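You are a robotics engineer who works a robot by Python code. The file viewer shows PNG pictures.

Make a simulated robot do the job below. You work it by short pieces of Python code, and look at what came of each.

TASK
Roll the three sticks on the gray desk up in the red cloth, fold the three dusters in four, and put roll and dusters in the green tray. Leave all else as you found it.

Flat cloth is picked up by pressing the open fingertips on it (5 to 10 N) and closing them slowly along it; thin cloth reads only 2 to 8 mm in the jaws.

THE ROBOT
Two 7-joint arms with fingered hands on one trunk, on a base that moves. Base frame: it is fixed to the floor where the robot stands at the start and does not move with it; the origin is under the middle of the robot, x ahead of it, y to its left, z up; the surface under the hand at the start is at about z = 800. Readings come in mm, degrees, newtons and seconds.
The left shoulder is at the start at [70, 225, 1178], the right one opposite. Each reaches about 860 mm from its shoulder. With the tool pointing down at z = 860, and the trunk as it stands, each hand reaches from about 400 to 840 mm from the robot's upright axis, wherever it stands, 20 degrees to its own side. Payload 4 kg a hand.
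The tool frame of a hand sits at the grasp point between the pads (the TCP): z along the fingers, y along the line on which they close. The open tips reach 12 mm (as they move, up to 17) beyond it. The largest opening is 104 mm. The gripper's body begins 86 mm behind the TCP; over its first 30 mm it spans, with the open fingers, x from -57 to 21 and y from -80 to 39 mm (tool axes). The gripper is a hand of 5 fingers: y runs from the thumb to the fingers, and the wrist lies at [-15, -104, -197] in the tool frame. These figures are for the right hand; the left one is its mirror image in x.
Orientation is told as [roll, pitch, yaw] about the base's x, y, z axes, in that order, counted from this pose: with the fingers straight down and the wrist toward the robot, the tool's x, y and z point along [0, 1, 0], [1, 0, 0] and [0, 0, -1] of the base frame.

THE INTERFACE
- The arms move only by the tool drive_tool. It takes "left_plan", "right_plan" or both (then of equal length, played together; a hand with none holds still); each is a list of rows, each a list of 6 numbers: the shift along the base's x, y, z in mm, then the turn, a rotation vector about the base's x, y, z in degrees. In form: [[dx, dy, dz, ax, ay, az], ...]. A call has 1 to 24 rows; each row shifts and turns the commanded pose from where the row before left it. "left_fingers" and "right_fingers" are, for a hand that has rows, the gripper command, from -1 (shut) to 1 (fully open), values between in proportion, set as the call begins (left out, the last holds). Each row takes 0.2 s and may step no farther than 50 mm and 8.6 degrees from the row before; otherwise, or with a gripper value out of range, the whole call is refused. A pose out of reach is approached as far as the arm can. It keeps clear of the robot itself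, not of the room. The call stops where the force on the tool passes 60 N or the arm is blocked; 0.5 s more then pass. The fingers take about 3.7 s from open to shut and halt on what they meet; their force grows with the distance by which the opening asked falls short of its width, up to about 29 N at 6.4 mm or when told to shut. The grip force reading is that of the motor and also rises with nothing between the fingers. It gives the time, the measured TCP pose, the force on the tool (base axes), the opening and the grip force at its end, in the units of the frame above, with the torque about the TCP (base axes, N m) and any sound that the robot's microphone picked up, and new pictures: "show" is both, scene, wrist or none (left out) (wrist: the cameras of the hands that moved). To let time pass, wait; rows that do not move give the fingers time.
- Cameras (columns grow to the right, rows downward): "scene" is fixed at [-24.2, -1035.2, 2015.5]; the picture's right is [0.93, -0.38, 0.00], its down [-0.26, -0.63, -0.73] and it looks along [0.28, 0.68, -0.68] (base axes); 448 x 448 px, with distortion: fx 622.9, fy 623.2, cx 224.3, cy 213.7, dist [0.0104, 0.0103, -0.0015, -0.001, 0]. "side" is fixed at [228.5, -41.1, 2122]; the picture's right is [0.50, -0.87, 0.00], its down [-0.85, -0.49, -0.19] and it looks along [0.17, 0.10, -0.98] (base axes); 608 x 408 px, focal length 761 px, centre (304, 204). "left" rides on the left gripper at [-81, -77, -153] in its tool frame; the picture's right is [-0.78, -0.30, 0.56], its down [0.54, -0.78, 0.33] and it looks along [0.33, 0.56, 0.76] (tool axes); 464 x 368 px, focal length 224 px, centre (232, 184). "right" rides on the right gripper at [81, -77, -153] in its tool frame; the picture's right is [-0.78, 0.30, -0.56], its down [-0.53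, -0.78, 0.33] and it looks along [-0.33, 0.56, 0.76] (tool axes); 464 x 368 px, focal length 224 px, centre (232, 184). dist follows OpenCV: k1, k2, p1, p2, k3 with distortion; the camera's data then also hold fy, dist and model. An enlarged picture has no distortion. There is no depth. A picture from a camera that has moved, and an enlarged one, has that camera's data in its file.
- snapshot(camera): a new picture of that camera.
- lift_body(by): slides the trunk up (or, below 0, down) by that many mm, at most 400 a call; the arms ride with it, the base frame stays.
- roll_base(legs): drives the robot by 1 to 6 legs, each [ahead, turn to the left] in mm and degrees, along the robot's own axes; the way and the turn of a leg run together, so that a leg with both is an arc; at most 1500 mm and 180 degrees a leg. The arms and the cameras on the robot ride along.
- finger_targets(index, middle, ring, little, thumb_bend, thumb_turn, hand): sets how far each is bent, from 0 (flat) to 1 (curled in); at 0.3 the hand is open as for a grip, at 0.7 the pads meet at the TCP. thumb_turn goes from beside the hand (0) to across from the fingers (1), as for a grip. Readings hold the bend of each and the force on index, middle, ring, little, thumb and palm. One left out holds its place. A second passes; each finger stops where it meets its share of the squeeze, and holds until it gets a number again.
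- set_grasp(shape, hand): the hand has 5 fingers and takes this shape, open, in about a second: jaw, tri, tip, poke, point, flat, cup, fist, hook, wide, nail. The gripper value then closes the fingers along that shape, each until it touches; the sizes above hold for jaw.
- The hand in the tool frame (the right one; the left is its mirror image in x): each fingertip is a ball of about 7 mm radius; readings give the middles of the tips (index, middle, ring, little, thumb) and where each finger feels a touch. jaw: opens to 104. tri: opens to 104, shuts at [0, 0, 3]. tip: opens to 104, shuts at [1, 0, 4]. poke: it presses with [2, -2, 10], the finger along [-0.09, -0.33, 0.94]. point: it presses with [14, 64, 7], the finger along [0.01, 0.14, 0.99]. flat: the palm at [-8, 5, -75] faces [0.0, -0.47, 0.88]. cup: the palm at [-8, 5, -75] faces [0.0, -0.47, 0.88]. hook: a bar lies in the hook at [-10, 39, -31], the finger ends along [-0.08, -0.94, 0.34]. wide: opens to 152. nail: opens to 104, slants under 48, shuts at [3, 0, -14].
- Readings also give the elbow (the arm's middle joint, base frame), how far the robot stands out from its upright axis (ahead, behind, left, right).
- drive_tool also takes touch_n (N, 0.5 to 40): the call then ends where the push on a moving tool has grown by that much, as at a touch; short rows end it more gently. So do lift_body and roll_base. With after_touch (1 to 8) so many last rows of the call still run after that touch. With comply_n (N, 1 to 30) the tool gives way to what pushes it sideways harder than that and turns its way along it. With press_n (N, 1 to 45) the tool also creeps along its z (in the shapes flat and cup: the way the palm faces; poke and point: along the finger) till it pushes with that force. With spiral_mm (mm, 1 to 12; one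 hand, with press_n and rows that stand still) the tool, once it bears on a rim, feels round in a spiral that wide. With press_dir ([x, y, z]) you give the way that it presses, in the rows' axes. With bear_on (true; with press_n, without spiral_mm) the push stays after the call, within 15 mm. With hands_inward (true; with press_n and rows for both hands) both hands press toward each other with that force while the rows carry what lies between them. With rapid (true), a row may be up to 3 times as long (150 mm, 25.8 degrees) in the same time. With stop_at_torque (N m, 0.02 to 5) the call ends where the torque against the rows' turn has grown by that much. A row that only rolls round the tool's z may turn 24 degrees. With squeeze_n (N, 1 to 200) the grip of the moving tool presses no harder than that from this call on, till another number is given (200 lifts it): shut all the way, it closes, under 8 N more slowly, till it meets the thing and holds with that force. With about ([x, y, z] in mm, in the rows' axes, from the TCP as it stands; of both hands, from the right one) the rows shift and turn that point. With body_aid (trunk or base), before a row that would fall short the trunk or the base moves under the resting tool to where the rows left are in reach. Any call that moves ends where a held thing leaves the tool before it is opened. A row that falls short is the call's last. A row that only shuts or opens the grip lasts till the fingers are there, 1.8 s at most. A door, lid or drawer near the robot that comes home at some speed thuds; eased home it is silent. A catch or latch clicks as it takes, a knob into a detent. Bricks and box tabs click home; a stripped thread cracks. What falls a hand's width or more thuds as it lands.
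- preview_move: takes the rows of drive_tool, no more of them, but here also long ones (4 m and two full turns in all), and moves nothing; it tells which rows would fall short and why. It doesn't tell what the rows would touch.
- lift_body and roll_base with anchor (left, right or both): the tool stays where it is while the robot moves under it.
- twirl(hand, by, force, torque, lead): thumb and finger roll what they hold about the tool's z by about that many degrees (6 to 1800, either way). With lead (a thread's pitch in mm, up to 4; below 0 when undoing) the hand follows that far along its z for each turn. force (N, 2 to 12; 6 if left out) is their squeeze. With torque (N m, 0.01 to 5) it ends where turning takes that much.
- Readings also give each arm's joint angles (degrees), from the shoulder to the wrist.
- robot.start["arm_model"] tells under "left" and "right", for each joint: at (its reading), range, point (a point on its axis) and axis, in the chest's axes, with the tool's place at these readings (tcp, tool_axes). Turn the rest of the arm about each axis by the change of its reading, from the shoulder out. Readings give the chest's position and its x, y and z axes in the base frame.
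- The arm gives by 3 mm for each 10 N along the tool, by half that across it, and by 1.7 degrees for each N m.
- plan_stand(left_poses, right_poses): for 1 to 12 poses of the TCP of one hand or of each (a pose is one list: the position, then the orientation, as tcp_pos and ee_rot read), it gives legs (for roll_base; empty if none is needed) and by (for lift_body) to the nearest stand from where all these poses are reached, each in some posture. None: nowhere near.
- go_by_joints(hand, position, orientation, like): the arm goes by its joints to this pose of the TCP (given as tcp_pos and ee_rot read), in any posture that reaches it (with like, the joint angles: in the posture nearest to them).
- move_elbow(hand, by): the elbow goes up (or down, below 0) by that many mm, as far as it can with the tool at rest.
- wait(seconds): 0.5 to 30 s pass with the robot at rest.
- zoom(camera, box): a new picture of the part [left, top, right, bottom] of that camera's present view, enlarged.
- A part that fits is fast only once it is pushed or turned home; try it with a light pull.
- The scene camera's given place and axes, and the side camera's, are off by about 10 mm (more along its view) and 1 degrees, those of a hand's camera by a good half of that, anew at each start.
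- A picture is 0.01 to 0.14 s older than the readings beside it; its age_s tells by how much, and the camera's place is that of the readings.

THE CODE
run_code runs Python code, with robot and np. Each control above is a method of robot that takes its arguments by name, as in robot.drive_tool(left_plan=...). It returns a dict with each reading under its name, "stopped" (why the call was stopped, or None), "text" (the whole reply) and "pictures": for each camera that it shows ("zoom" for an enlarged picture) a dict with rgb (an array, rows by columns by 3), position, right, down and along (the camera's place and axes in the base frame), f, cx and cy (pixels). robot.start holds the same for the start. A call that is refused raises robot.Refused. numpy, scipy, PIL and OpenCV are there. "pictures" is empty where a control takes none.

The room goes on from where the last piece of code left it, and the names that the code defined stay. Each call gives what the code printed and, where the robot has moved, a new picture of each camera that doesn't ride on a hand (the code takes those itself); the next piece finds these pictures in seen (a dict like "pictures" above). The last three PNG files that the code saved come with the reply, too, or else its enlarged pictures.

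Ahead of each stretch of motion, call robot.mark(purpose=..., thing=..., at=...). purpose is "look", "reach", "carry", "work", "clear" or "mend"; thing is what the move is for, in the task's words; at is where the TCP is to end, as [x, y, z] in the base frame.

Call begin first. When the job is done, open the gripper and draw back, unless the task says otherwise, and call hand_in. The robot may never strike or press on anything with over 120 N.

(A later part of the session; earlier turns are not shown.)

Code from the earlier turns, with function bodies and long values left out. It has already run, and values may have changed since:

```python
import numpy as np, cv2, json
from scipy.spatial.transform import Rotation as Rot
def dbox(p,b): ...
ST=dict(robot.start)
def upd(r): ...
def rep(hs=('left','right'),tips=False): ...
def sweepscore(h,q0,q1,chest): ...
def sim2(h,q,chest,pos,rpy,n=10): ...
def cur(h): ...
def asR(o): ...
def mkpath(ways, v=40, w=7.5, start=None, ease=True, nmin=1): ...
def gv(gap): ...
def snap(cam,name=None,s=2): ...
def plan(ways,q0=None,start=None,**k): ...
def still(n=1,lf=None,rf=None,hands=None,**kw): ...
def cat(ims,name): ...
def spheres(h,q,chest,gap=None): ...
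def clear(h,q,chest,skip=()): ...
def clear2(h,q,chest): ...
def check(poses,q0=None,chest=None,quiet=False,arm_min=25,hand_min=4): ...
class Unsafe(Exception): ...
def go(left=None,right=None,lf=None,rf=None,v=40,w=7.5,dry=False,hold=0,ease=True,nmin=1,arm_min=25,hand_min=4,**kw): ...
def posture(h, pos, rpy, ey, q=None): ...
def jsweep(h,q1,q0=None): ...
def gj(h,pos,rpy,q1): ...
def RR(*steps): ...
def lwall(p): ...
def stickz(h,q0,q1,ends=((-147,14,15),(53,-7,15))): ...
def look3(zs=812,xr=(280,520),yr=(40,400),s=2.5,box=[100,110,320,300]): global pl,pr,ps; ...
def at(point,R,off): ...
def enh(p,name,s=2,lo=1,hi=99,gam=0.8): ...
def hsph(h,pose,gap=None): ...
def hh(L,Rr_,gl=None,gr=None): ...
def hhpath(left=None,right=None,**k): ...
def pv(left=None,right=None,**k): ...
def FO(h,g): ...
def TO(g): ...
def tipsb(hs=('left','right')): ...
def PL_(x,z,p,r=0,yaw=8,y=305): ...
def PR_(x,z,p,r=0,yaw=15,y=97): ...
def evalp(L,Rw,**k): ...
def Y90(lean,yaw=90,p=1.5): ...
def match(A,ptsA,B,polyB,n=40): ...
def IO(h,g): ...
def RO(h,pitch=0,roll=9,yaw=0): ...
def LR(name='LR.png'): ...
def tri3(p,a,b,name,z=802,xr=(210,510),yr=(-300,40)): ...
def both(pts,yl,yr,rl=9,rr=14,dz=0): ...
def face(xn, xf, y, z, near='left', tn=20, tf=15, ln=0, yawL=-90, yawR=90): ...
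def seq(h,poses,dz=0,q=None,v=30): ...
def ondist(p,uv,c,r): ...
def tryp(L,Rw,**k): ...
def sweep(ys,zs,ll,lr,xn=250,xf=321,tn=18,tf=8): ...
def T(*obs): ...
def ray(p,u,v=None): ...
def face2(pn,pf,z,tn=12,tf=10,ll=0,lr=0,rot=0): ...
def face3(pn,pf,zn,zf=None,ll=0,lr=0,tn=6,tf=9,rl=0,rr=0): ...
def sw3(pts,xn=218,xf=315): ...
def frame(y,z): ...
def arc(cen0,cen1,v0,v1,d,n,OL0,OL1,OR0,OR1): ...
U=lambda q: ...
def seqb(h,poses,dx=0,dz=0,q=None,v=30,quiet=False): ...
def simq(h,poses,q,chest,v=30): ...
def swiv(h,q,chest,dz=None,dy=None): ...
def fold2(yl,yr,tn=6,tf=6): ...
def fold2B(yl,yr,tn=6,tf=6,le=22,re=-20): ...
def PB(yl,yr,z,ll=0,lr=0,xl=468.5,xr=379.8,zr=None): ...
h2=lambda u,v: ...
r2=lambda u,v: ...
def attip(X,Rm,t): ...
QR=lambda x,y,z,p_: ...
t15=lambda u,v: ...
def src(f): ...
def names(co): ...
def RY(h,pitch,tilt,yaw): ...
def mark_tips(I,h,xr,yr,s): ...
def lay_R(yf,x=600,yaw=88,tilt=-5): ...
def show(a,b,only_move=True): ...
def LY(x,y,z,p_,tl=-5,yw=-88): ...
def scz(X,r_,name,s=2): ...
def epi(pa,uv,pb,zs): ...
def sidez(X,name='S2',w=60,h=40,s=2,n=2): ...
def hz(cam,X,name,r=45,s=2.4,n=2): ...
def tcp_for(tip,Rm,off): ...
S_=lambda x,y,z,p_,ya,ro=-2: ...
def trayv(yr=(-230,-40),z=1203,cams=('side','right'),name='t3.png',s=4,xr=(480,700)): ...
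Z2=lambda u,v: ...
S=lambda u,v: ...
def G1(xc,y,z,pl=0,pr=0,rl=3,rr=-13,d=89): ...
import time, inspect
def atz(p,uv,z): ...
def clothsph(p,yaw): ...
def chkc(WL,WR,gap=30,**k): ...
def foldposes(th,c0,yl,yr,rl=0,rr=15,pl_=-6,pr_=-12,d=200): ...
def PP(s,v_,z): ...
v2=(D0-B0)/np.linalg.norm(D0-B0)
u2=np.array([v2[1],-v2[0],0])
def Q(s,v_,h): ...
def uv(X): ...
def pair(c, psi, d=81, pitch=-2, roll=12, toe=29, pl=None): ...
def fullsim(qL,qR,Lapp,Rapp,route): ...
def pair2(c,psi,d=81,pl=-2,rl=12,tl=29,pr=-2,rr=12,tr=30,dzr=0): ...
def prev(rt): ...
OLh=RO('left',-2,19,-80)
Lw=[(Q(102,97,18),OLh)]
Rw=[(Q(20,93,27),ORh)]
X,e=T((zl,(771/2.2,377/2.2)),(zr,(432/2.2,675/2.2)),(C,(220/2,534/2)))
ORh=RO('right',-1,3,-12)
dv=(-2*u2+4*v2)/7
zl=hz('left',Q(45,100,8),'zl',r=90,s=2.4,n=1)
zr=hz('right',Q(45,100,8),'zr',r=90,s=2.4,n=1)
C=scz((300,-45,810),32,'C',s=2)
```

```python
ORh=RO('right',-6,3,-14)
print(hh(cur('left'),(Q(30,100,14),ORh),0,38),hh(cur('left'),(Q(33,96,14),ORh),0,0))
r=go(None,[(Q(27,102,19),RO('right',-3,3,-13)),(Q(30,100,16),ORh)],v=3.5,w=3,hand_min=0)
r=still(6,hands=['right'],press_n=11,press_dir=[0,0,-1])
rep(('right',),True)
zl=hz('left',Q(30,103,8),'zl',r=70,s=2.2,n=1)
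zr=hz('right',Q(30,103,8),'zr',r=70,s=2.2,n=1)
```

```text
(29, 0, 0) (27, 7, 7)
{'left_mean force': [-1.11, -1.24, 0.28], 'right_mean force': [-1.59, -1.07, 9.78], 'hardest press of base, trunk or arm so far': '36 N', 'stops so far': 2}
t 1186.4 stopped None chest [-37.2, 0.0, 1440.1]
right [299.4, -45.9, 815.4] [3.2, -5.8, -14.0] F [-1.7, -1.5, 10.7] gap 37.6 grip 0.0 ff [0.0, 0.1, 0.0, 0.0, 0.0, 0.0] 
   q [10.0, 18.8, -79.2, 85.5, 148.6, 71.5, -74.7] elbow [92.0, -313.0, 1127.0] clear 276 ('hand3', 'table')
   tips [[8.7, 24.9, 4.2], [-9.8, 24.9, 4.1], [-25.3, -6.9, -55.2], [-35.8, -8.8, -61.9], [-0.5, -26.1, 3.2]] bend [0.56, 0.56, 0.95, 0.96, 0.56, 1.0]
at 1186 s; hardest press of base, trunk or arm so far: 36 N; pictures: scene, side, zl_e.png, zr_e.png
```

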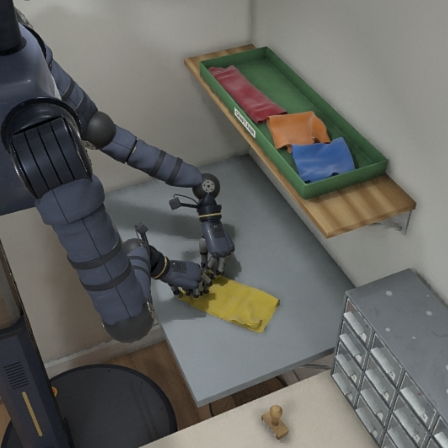

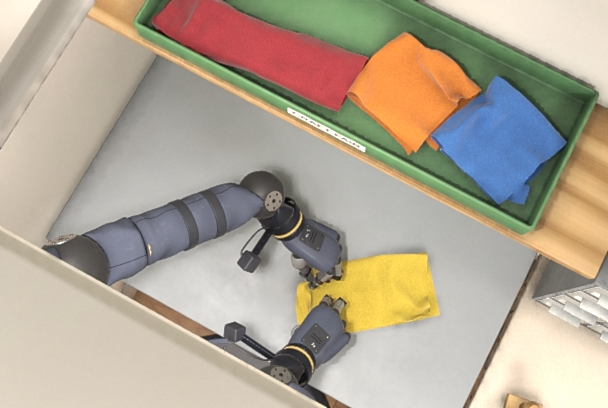

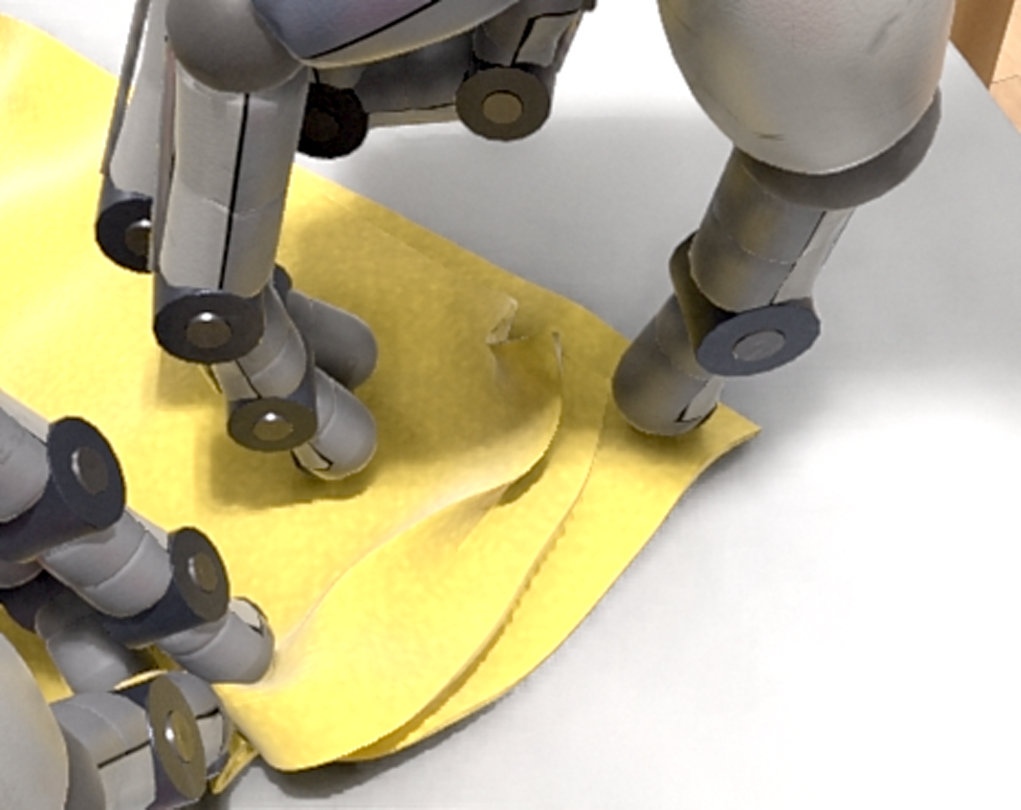

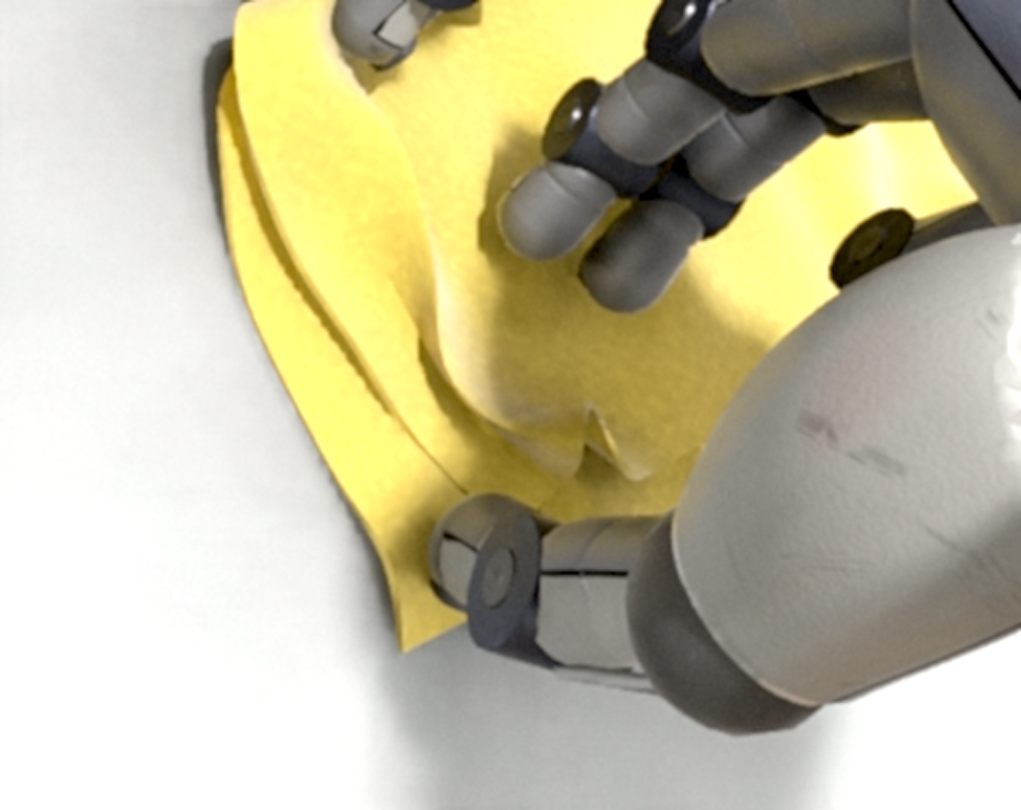

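```python
_,Rr=cur('right'); Rr=asR(Rr)
rv=np.degrees(Rot.from_matrix(RO('right',-3.5,2,-14)@RO('right',-6,3,-14).T).as_rotvec())
ey=np.array([np.cos(np.radians(-14)),np.sin(np.radians(-14)),0])
rows=[list(ey*0.7)+list(rv/3)]*3+[list(ey*0.7)+[0,0,0]]*4+[[0]*6]*3
r=upd(robot.drive_tool(right_plan=np.round(rows,3).tolist(),right_fingers=-1,press_n=9,press_dir=[0,0,-1],squeeze_n=22))
rep(('right',),True)
zl=hz('left',Q(30,103,8),'zl',r=70,s=2.2,n=1)
zr=hz('right',Q(30,103,8),'zr',r=70,s=2.2,n=1)
C=scz((300,-50,810),26,'C',s=2)
enh(zl,'zl_e',s=2.2); enh(zr,'zr_e',s=2.2); enh(C,'C_e',s=2)
```

```text
t 1188.9 stopped None chest [-37.4, 0.0, 1440.1]
right [305.0, -47.9, 813.9] [2.3, -3.8, -14.1] F [1.3, -0.5, 8.4] gap 0.0 grip 21.8 ff [0.1, 0.0, 0.0, 0.1, 0.0, 0.0] 
   q [10.9, 18.6, -78.2, 85.2, 152.0, 71.2, -77.2] elbow [98.0, -312.0, 1128.0] clear 278 ('hand3', 'table')
   tips [[12.9, 0.8, 3.2], [-7.3, 3.4, 4.1], [-25.2, -7.3, -58.6], [-35.9, -7.3, -64.3], [1.5, -9.8, 3.9]] bend [0.69, 0.7, 0.97, 0.98, 0.7, 1.0]
C (448, 448, 3) 5362.2 518.9 -467.3
at 1189 s; hardest press of base, trunk or arm so far: 36 N; pictures: scene, side, zl_e.png, zr_e.png, C_e.png
```

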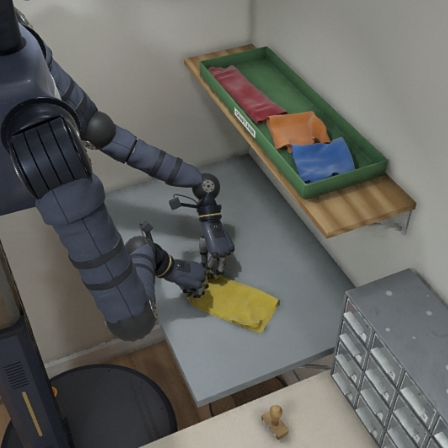

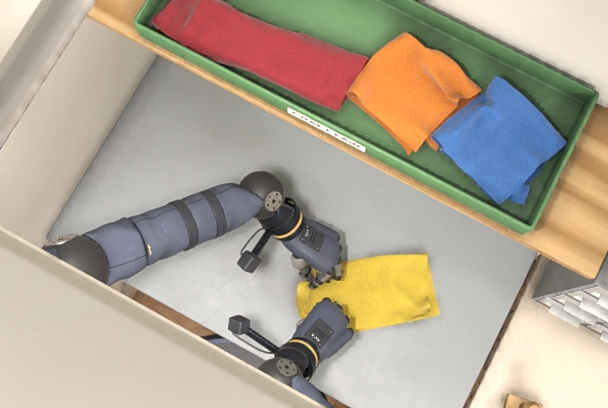

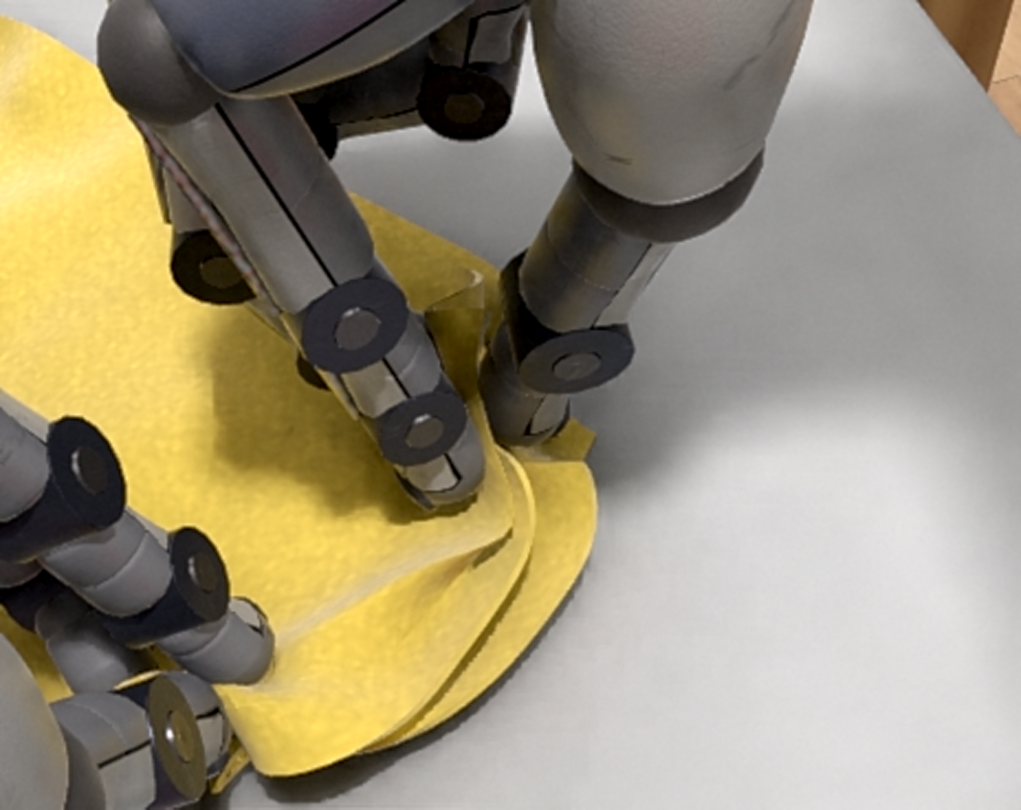

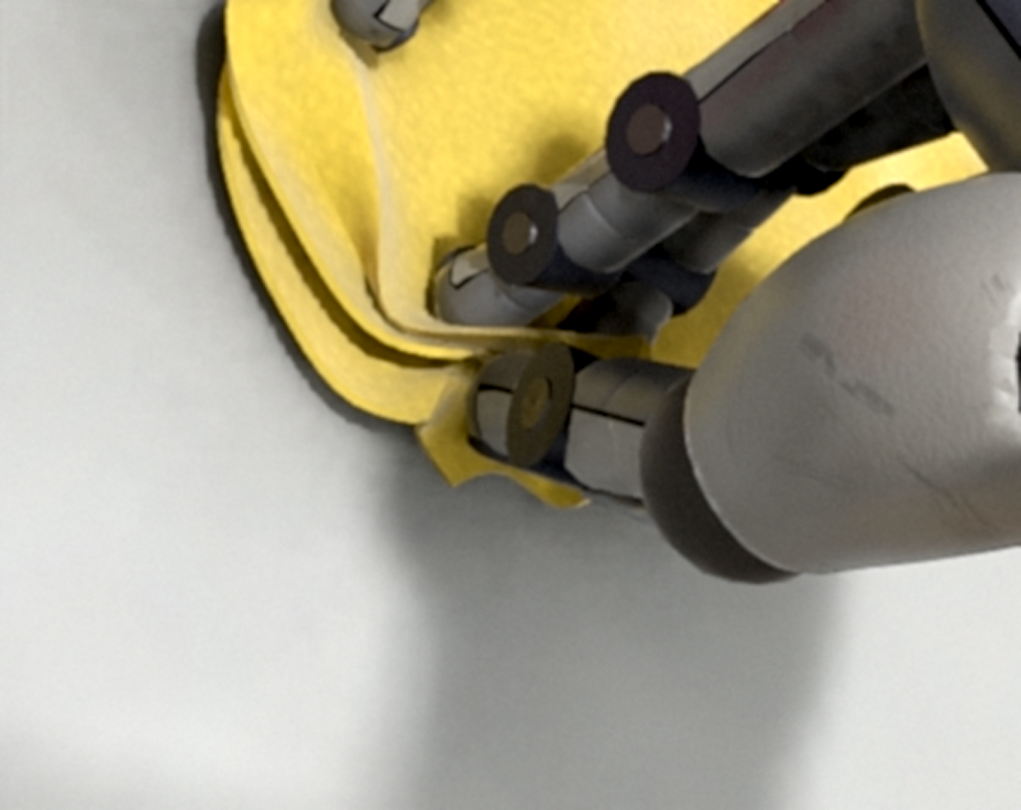

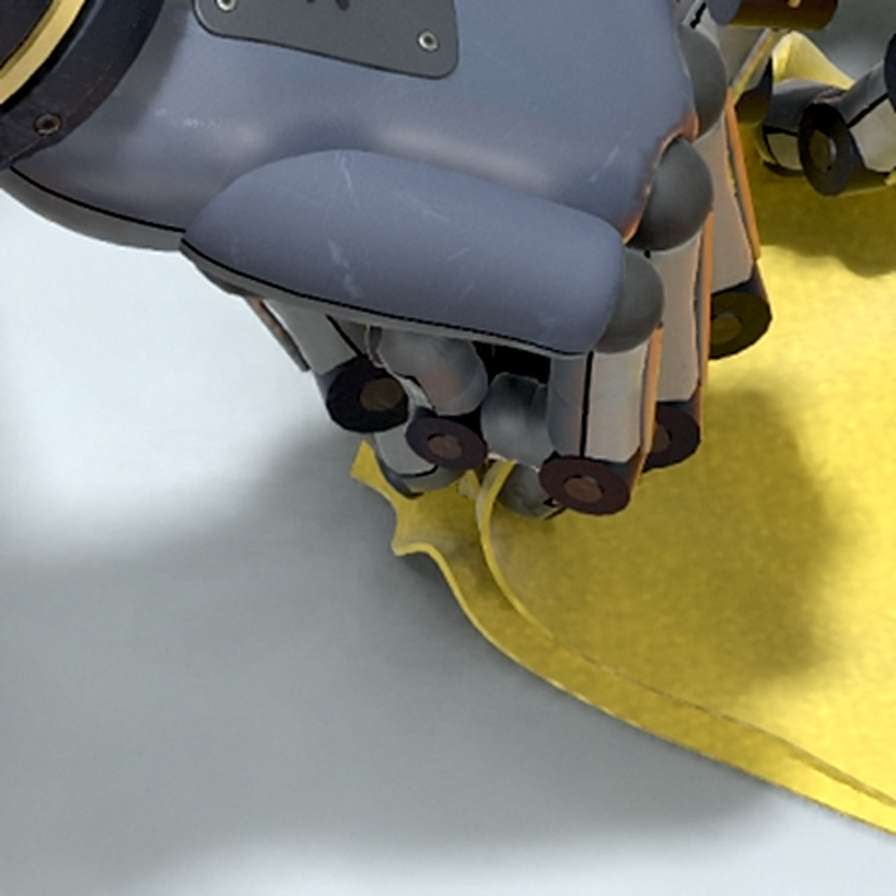

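```python
pr,_=cur('right'); pl,_=cur('left'); print(uv(pl),uv(pr))
robot.mark(purpose='carry',thing='yellow duster (to the tray, for the second fold)',at=[532,-12,1455])
Lw=[(Q(103,97,27),RO('left',-2,18,-80)),(Q(101,84,58),RO('left',-3,14,-79))]
Rw=[(Q(33,96,25),RO('right',-4,4,-14)),(Q(28,83,58),RO('right',-6,13,-12))]
print(evalp(Lw,Rw,v=8))
r=go(Lw,Rw,v=8,hand_min=0)
time.sleep(0.8)
rep(tips=True)
zl=hz('left',Q(55,85,35),'zl',r=110,s=2.4,n=1)
zr=hz('right',Q(55,85,35),'zr',r=110,s=2.4,n=1)
C=scz((320,-60,825),45,'C',s=2)
enh(zl,'zl_e',s=2.2); enh(zr,'zr_e',s=2.2); enh(C,'C_e',s=2)
```

```text
[102.6  97.6  18. ] [33.3 96.  13.9]
{'left': (91, 53, 286, 32, np.float64(0.0)), 'right': (193, 50, -316, 12, np.float64(0.0)), 'hh': (24, 7, 7)}
t 1190.9 stopped None chest [-36.2, -0.0, 1440.1]
left [365.8, -15.5, 857.8] [-14.1, -2.7, -79.2] F [-2.6, 0.3, -1.5] gap 0.8 grip 16.2 ff [0.0, 0.1, 0.1, 0.1, 0.0, 0.0] 
   q [23.4, 13.2, -51.7, 66.0, 70.1, -55.7, -54.9] elbow [174.0, 285.0, 1147.0] clear 92 ('fore0.0', 'lwall')
   tips [[-9.3, 3.5, 5.2], [8.9, 10.9, 1.8], [24.9, -3.9, -64.6], [36.9, -4.1, -69.7], [2.2, -4.0, 2.9]] bend [0.68, 0.69, 1.0, 1.0, 0.71, 1.0]
right [308.8, -61.4, 855.5] [12.7, -5.7, -11.9] F [1.4, 0.9, 2.6] gap 0.0 grip 22.6 ff [0.0, 0.0, 0.2, 0.0, 0.0, 0.1] 
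   q [9.6, 28.9, -77.1, 97.8, 149.2, 63.8, -72.6] elbow [87.0, -368.0, 1147.0] clear 261 ('hand12', 'shelf')
   tips [[12.9, 0.8, 3.2], [-8.6, 3.6, 4.4], [-25.3, -4.9, -65.7], [-36.9, -6.3, -69.8], [0.4, -9.2, 4.4]] bend [0.69, 0.7, 1.0, 1.0, 0.7, 1.0]
C (448, 448, 3) 3100.0 349.8 -156.0
at 1191 s; hardest press of base, trunk or arm so far: 36 N; pictures: scene, side, zl_e.png, zr_e.png, C_e.png
```

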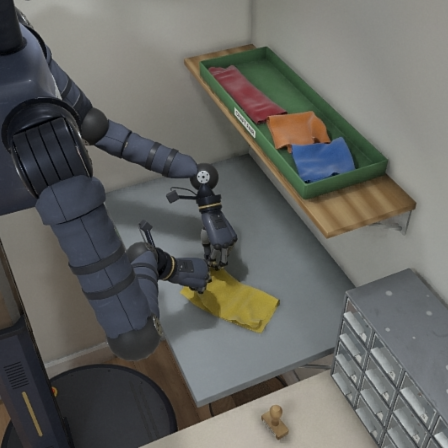

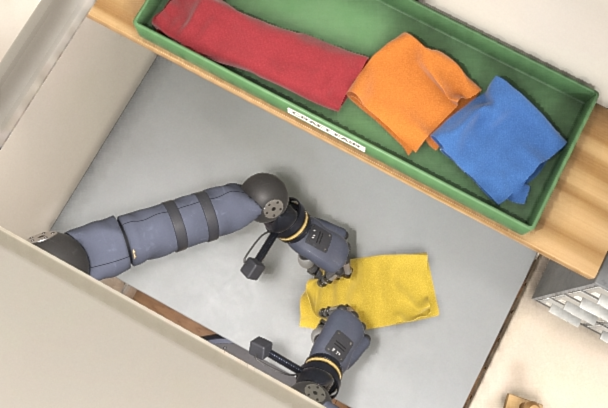

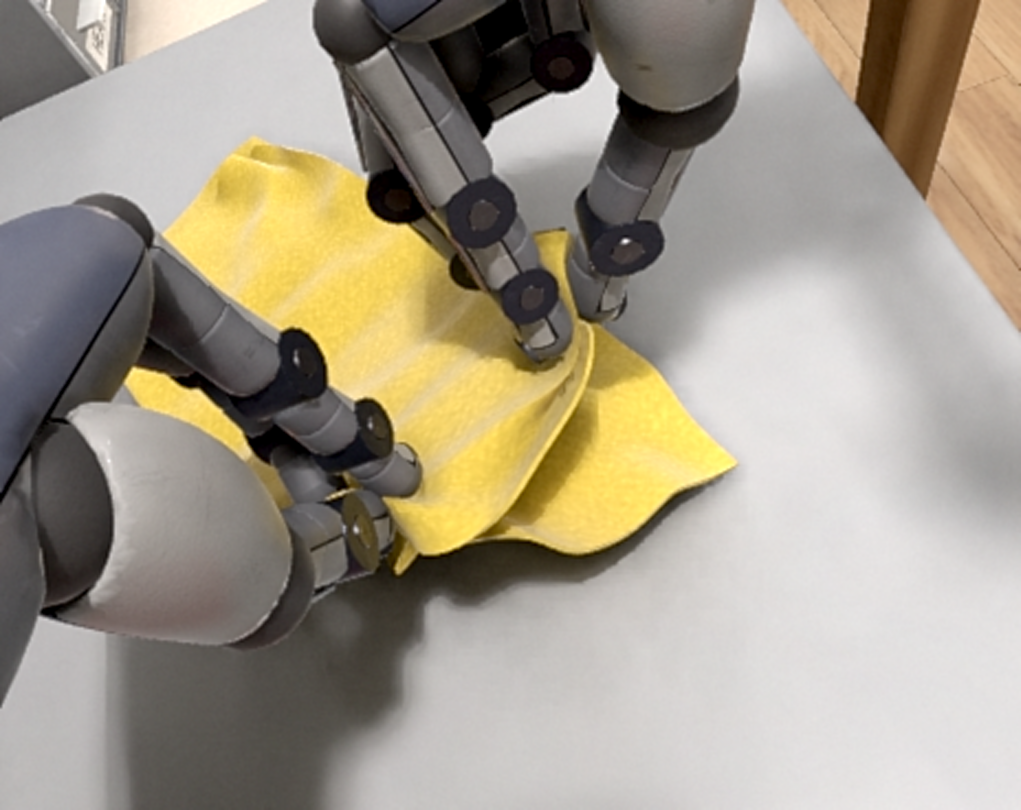

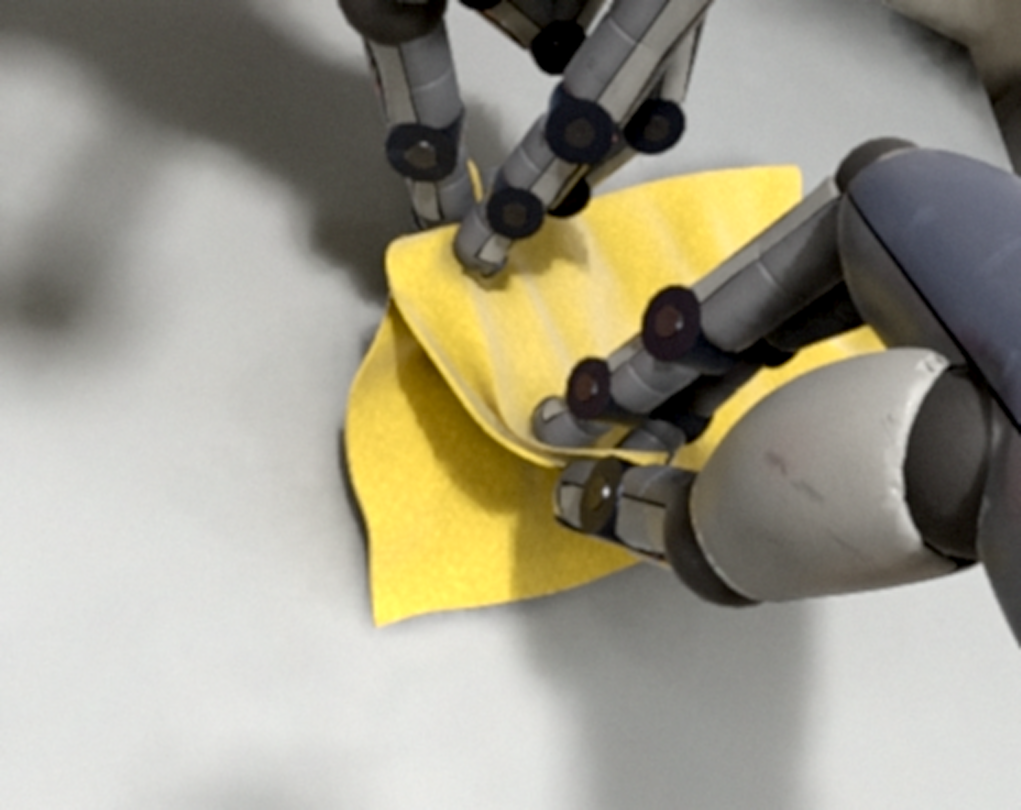

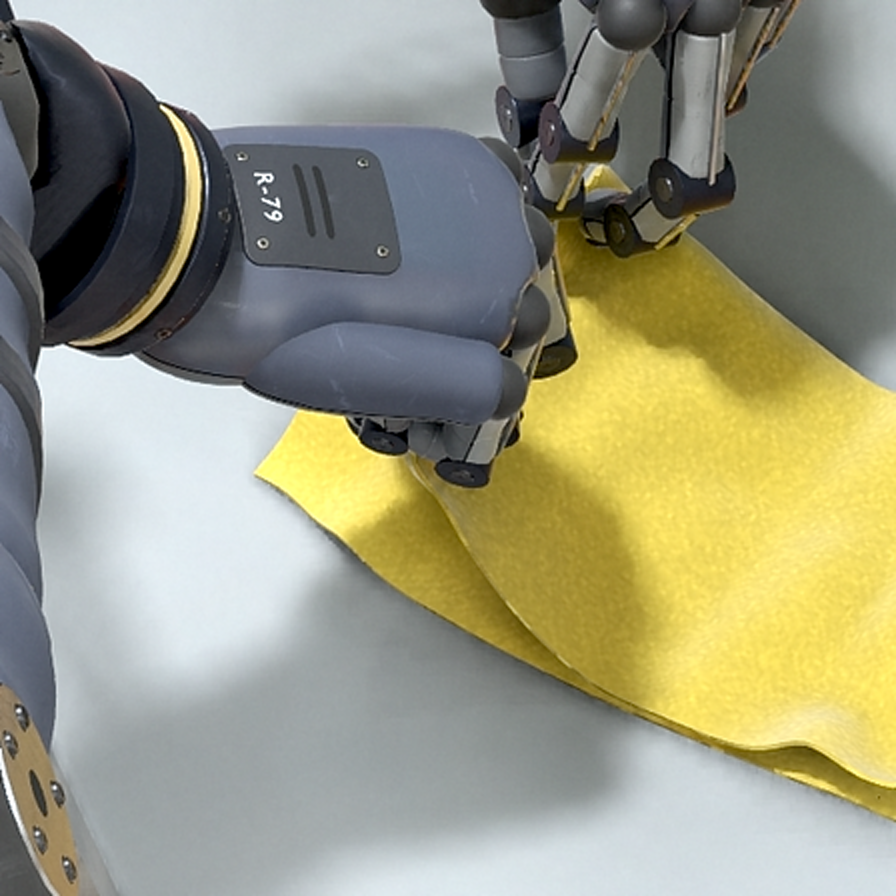

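```python
robot.mark(purpose='mend',thing='yellow duster (pinch both layers)',at=Q(26,100,15).round(0).tolist())
OLh=RO('left',-2,21,-80); ORh=RO('right',-1,4,-20)
Lw=[(Q(101,98,19),OLh)]; Rw=[(Q(25,101,34),ORh)]
print(evalp(Lw,Rw,v=8,w=4), hh(Lw[0],Rw[0],0,50))
r=go(Lw,Rw,v=8,w=4,hand_min=0)
r=still(6,rf=gv(50),hands=['right'])
time.sleep(1.0)
rep()
zl=hz('left',Q(40,100,10),'zl',r=85,s=2.2,n=1)
zr=hz('right',Q(40,100,10),'zr',r=85,s=2.2,n=1)
C=scz((300,-50,810),30,'C',s=2)
enh(zl,'zl_e',s=2.2); enh(zr,'zr_e',s=2.2); enh(C,'C_e',s=2)
```

```text
{'left': (95, 50, 282, 31, np.float64(0.0)), 'right': (208, 68, -317, 9, np.float64(0.0)), 'hh': (32, 7, 7)} (32, 15, 15)
{'left_mean force': [0.37, -1.61, 0.84], 'right_mean force': [1.02, 0.01, 3.07], 'hardest press of base, trunk or arm so far': '36 N', 'stops so far': 2}
t 1195.3 stopped None chest [-36.3, -0.0, 1439.9]
left [357.0, -3.9, 819.3] [-20.9, -2.1, -79.7] F [0.9, -1.2, 0.7] gap 0.8 grip 16.3 ff [0.0, 0.0, 0.1, 0.1, 0.1, 0.1] 
   q [25.6, 8.1, -49.6, 49.0, 77.4, -58.9, -66.2] elbow [187.0, 256.0, 1149.0] clear 121 ('fore0.0', 'lwall')
right [295.9, -48.8, 833.6] [4.1, -1.0, -19.9] F [0.4, -0.2, 3.2] gap 50.4 grip 0.1 ff [0.0, 0.0, 0.0, 0.1, 0.1, 0.0] 
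   q [8.1, 19.3, -74.0, 91.1, 154.0, 75.6, -77.4] elbow [84.0, -316.0, 1126.0] clear 266 ('hand15', 'shelf')
C (448, 448, 3) 4647.8 479.7 -375.2
at 1195 s; hardest press of base, trunk or arm so far: 36 N; pictures: scene, side, zl_e.png, zr_e.png, C_e.png
```

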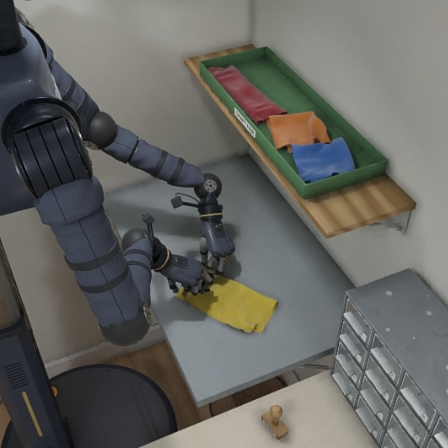

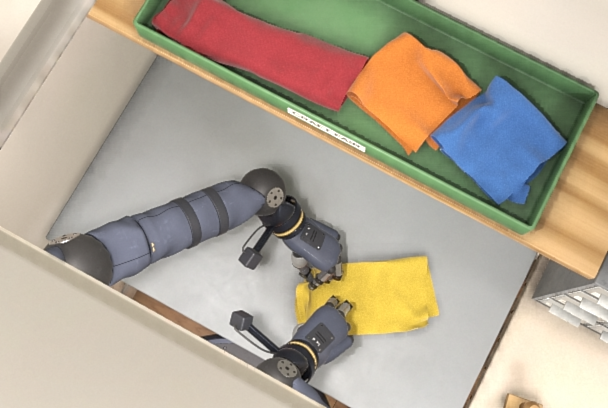

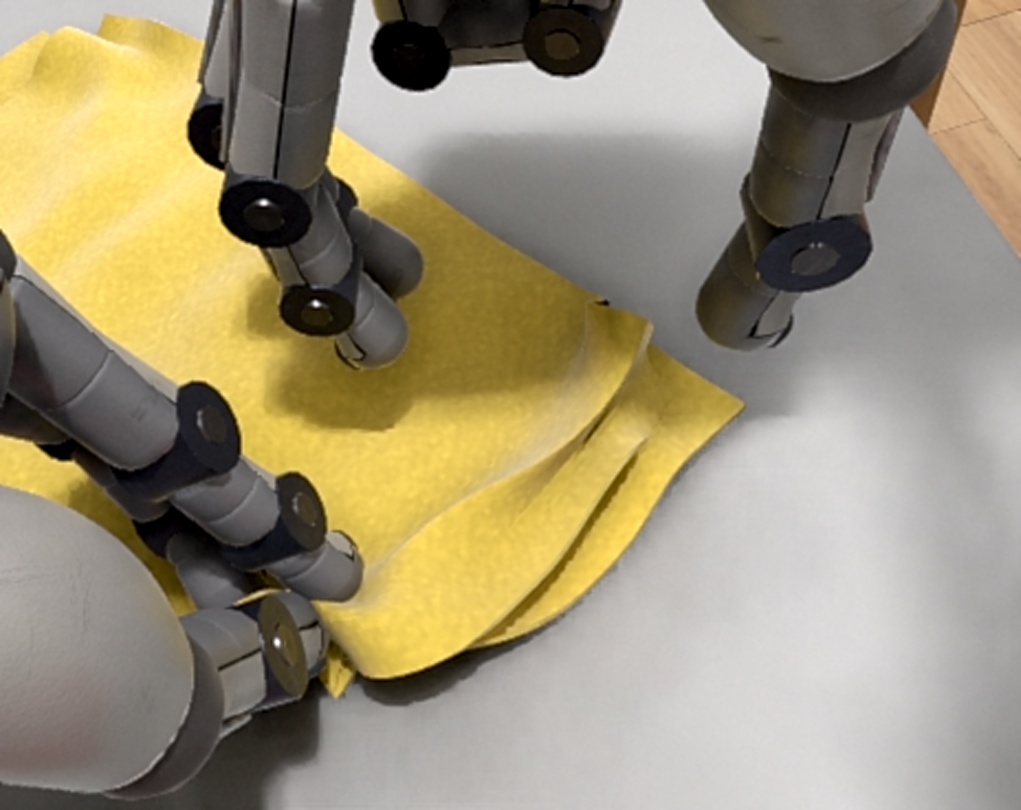

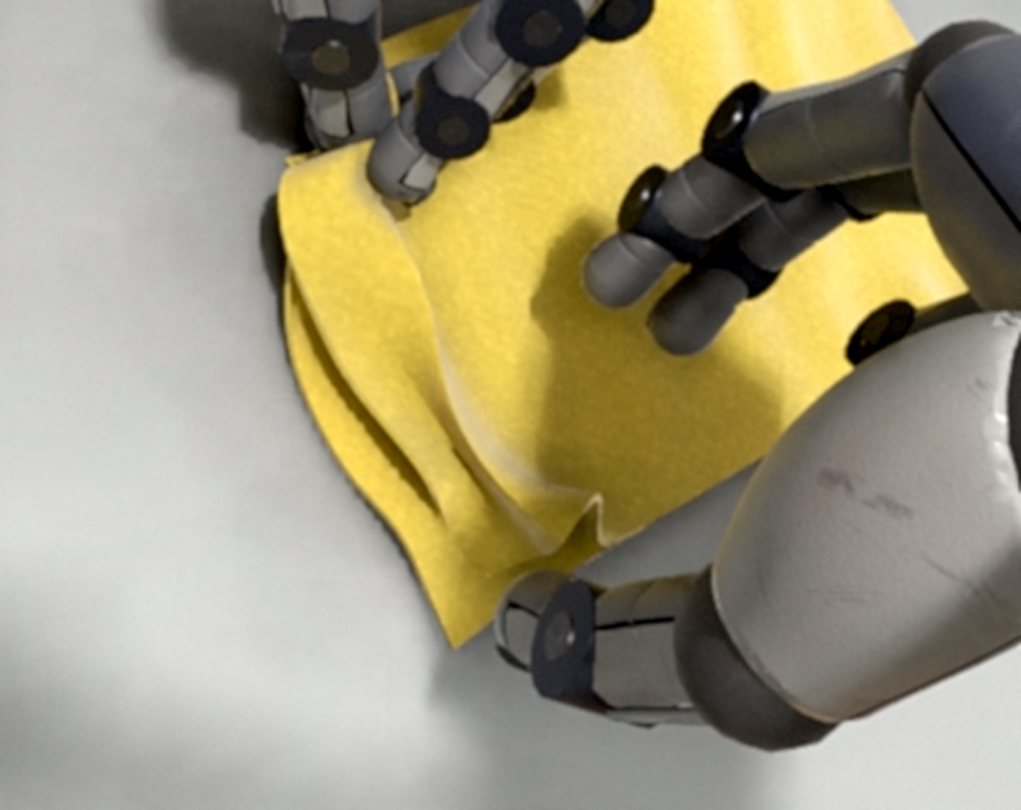

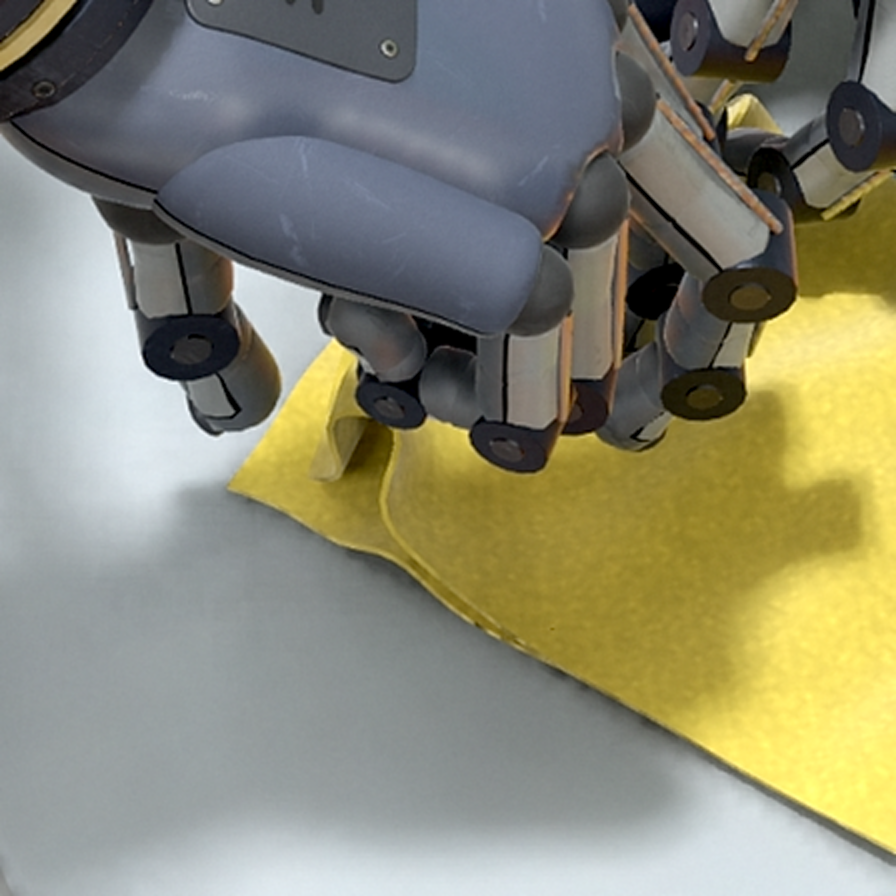

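```python
X,e=T((zl,(743/2.2,405/2.2)),(zr,(456/2.2,649/2.2)),(C,(229/2,488/2))); print('D',X,e,uv(X)); Dn=X
X,e=T((zl,(660/2.2,420/2.2)),(C,(313/2,478/2))); print('A?',X,e,uv(X))
for px in [(500,245),(400,175),(680,365),(620,555),(560,615)]: print(px,uv(atz(zl,(px[0]/2.2,px[1]/2.2),802)))
S3=sidez((370,-110,806),w=85,h=57,s=2,n=2,name='S3')
```

```text
D [264.2 -34.5 801.1] [0.2, 0.1, 0.2] [  9.7 131.9   1.1]
A? [279.  -36.6 799. ] [0.7, 0.7] [ 20. 121.  -1.]
(500, 245) [ 2.5 67.   2. ]
(400, 175) [-2.8 32.1  2. ]
(680, 365) [  8.9 117.3   2. ]
(620, 555) [ 50.5 132.1   2. ]
(560, 615) [ 66.6 130.7   2. ]
at 1195 s; hardest press of base, trunk or arm so far: 36 N; pictures: S3_e.png
```

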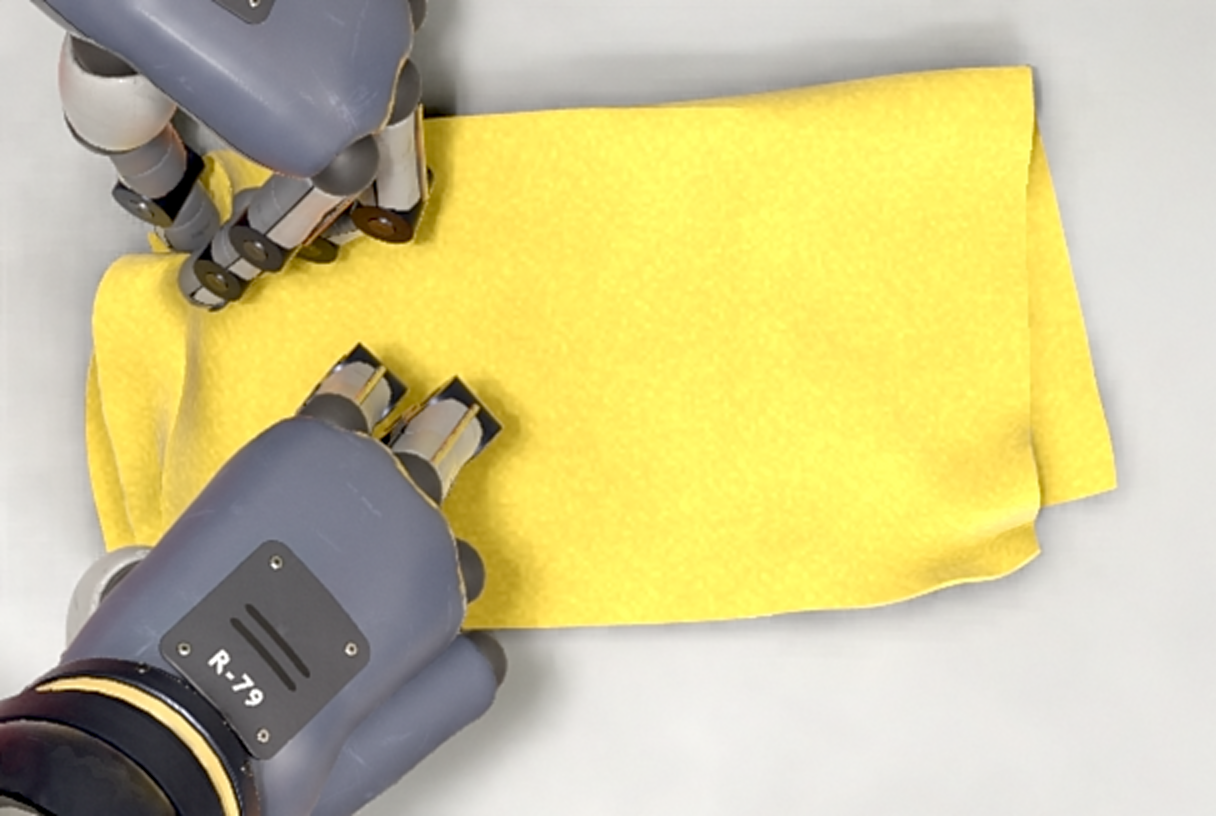

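```python
for yw in (-24,-28,-32):
    print(yw,hh(cur('left'),(Q(27,98,14),RO('right',-0.5,3,yw)),0,38))
ORh=RO('right',-0.5,2.5,-27)
ey=np.array([np.cos(np.radians(-27)),np.sin(np.radians(-27)),0])
Pt=Q(17.5,123,0)+ey*26; print(uv(Pt))
W=[(Pt+[0,0,25],ORh),(Pt+[0,0,15.5],ORh)]
print(evalp(None,W,v=5),hh(cur('left'),W[-1],0,38))
r=go(None,W,rf=gv(38),v=4,w=3,hand_min=0)
r=still(6,hands=['right'],press_n=12,press_dir=[0,0,-1])
rep(('right',),True)
pr,Rr=cur('right'); print([(np.array(pr)+asR(Rr)@np.array(t)).round(1) for t in np.array(ST['right_fingertips'])[[0,1,4]]])
zl=hz('left',Q(30,103,8),'zl',r=70,s=2.2,n=1)
zr=hz('right',Q(30,103,8),'zr',r=70,s=2.2,n=1)
```

```text
-24 (20, 15, 15)
-28 (12, 15, 15)
-32 (4, 15, 15)
[28.3 99.3  0. ]
{'right': (193, 50, -290, 10, np.float64(0.0))} (12, 15, 15)
{'left_mean force': [0.92, -0.9, 0.16], 'right_mean force': [-0.99, -0.72, 8.54], 'hardest press of base, trunk or arm so far': '36 N', 'stops so far': 2}
t 1198.3 stopped None chest [-37.3, -0.2, 1440.2]
right [299.0, -48.6, 812.6] [2.6, -0.6, -27.3] F [-1.9, -1.1, 12.3] gap 38.1 grip 0.1 ff [0.0, 0.1, 0.0, 0.0, 0.0, 0.0] 
   q [2.8, 12.5, -64.7, 83.4, 149.0, 75.0, -78.1] elbow [58.0, -279.0, 1115.0] clear 263 ('hand15', 'shelf')
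   tips [[8.9, 26.1, 4.2], [-8.1, 25.8, 2.6], [-25.4, -6.5, -54.9], [-36.0, -8.2, -61.9], [-0.4, -26.4, 3.0]] bend [0.55, 0.56, 0.95, 0.96, 0.55, 1.0]
[array([326.4, -52.5, 809.1]), array([318.3, -67.5, 809.9]), array([275.4, -36.7, 809.3])]
at 1198 s; hardest press of base, trunk or arm so far: 36 N; pictures: scene, side, zl_e.png, zr_e.png
```

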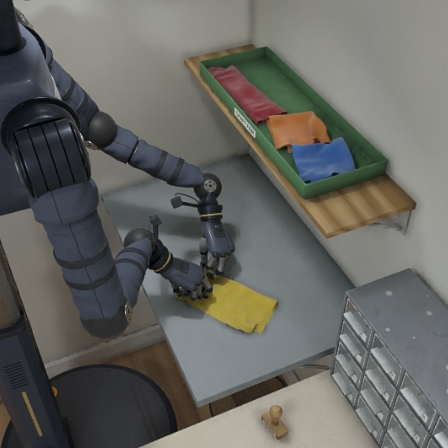

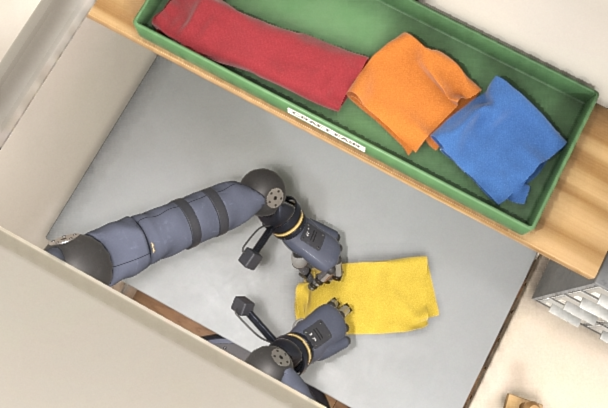

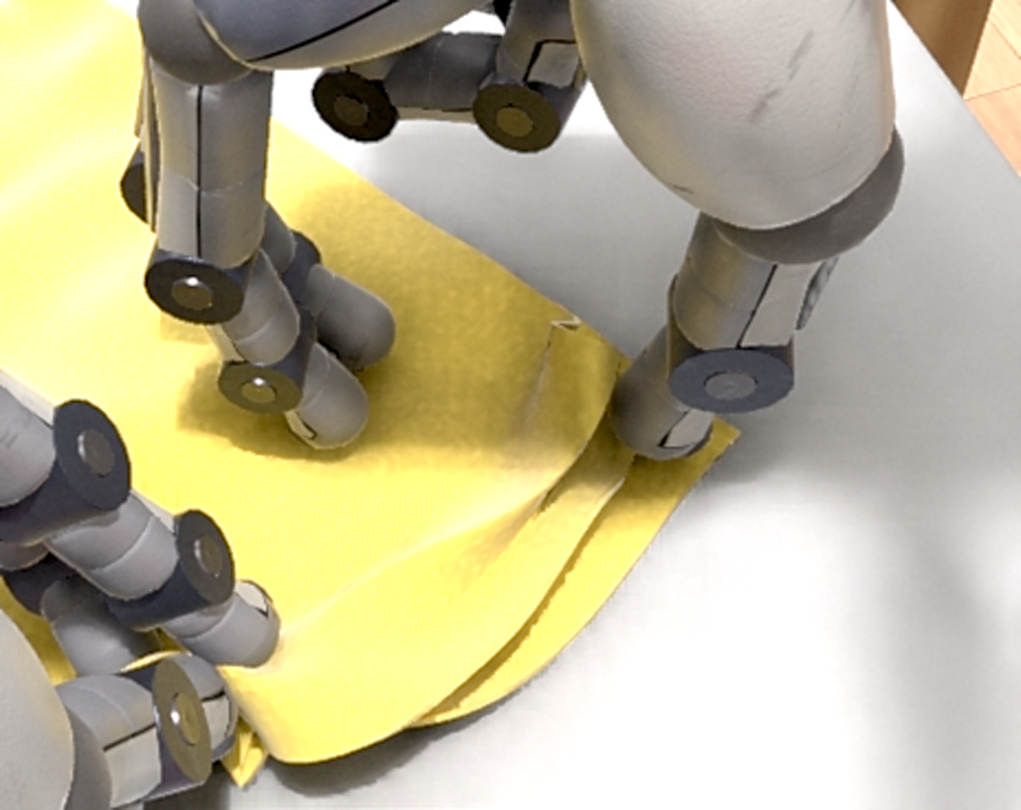

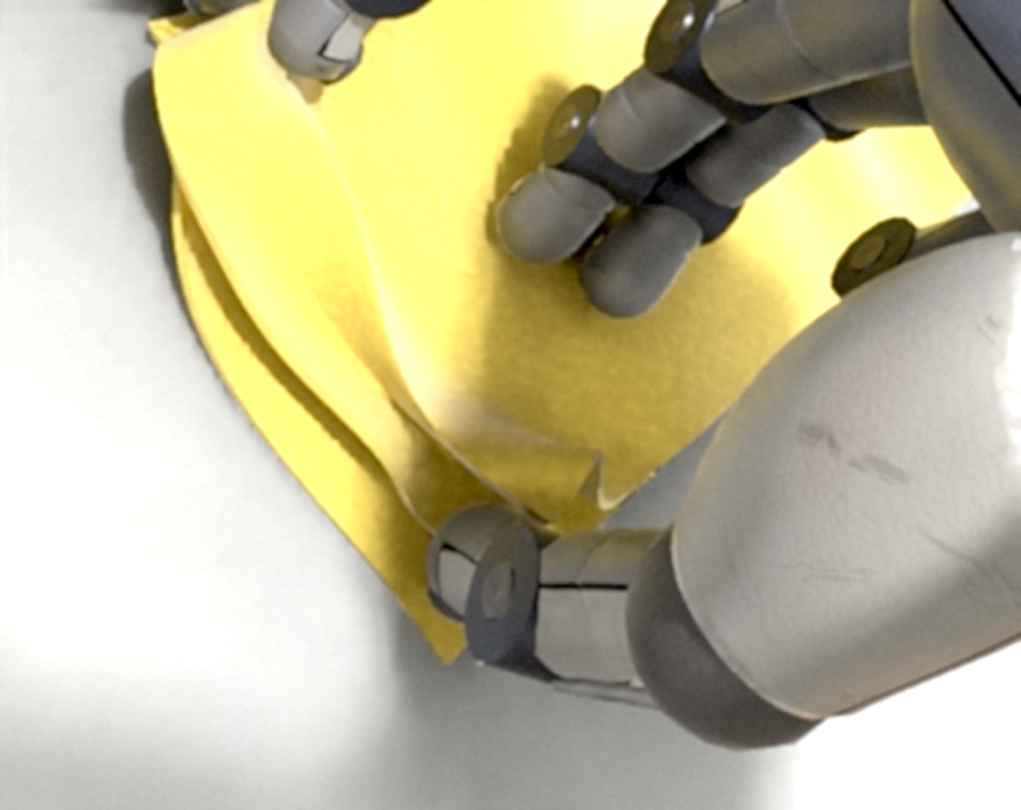

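```python
rv=np.degrees(Rot.from_matrix(RO('right',-1.7,1,-27)@RO('right',-0.5,2.5,-27).T).as_rotvec())
rows=[list(ey*1.0)+list(rv/2)]*2+[list(ey*1.0)+[0,0,0]]*5+[[0]*6]*4
r=upd(robot.drive_tool(right_plan=np.round(rows,3).tolist(),right_fingers=-1,press_n=11,press_dir=[0,0,-1],squeeze_n=26))
rep(('right',),True)
zl=hz('left',Q(30,103,8),'zl',r=70,s=2.2,n=1)
zr=hz('right',Q(30,103,8),'zr',r=70,s=2.2,n=1)
C=scz((300,-50,810),26,'C',s=2)
enh(zl,'zl_e',s=2.2); enh(zr,'zr_e',s=2.2); enh(C,'C_e',s=2)
```

```text
t 1201.1 stopped None chest [-37.1, 0.2, 1440.1]
right [304.8, -51.2, 812.4] [1.2, -1.4, -27.2] F [-0.6, 0.4, 8.3] gap 0.0 grip 25.8 ff [0.0, 0.1, 0.0, 0.0, 0.1, 0.1] 
   q [3.5, 11.8, -64.6, 82.3, 148.7, 75.9, -79.0] elbow [62.0, -275.0, 1115.0] clear 261 ('hand15', 'shelf')
   tips [[9.2, -2.1, 2.8], [-9.1, -2.3, 2.9], [-23.4, -7.1, -59.9], [-35.9, -7.0, -67.2], [0.4, -17.0, 1.9]] bend [0.71, 0.72, 0.99, 1.0, 0.62, 1.0]
C (448, 448, 3) 5362.2 518.9 -467.3
at 1201 s; hardest press of base, trunk or arm so far: 36 N; pictures: scene, side, zl_e.png, zr_e.png, C_e.png
```

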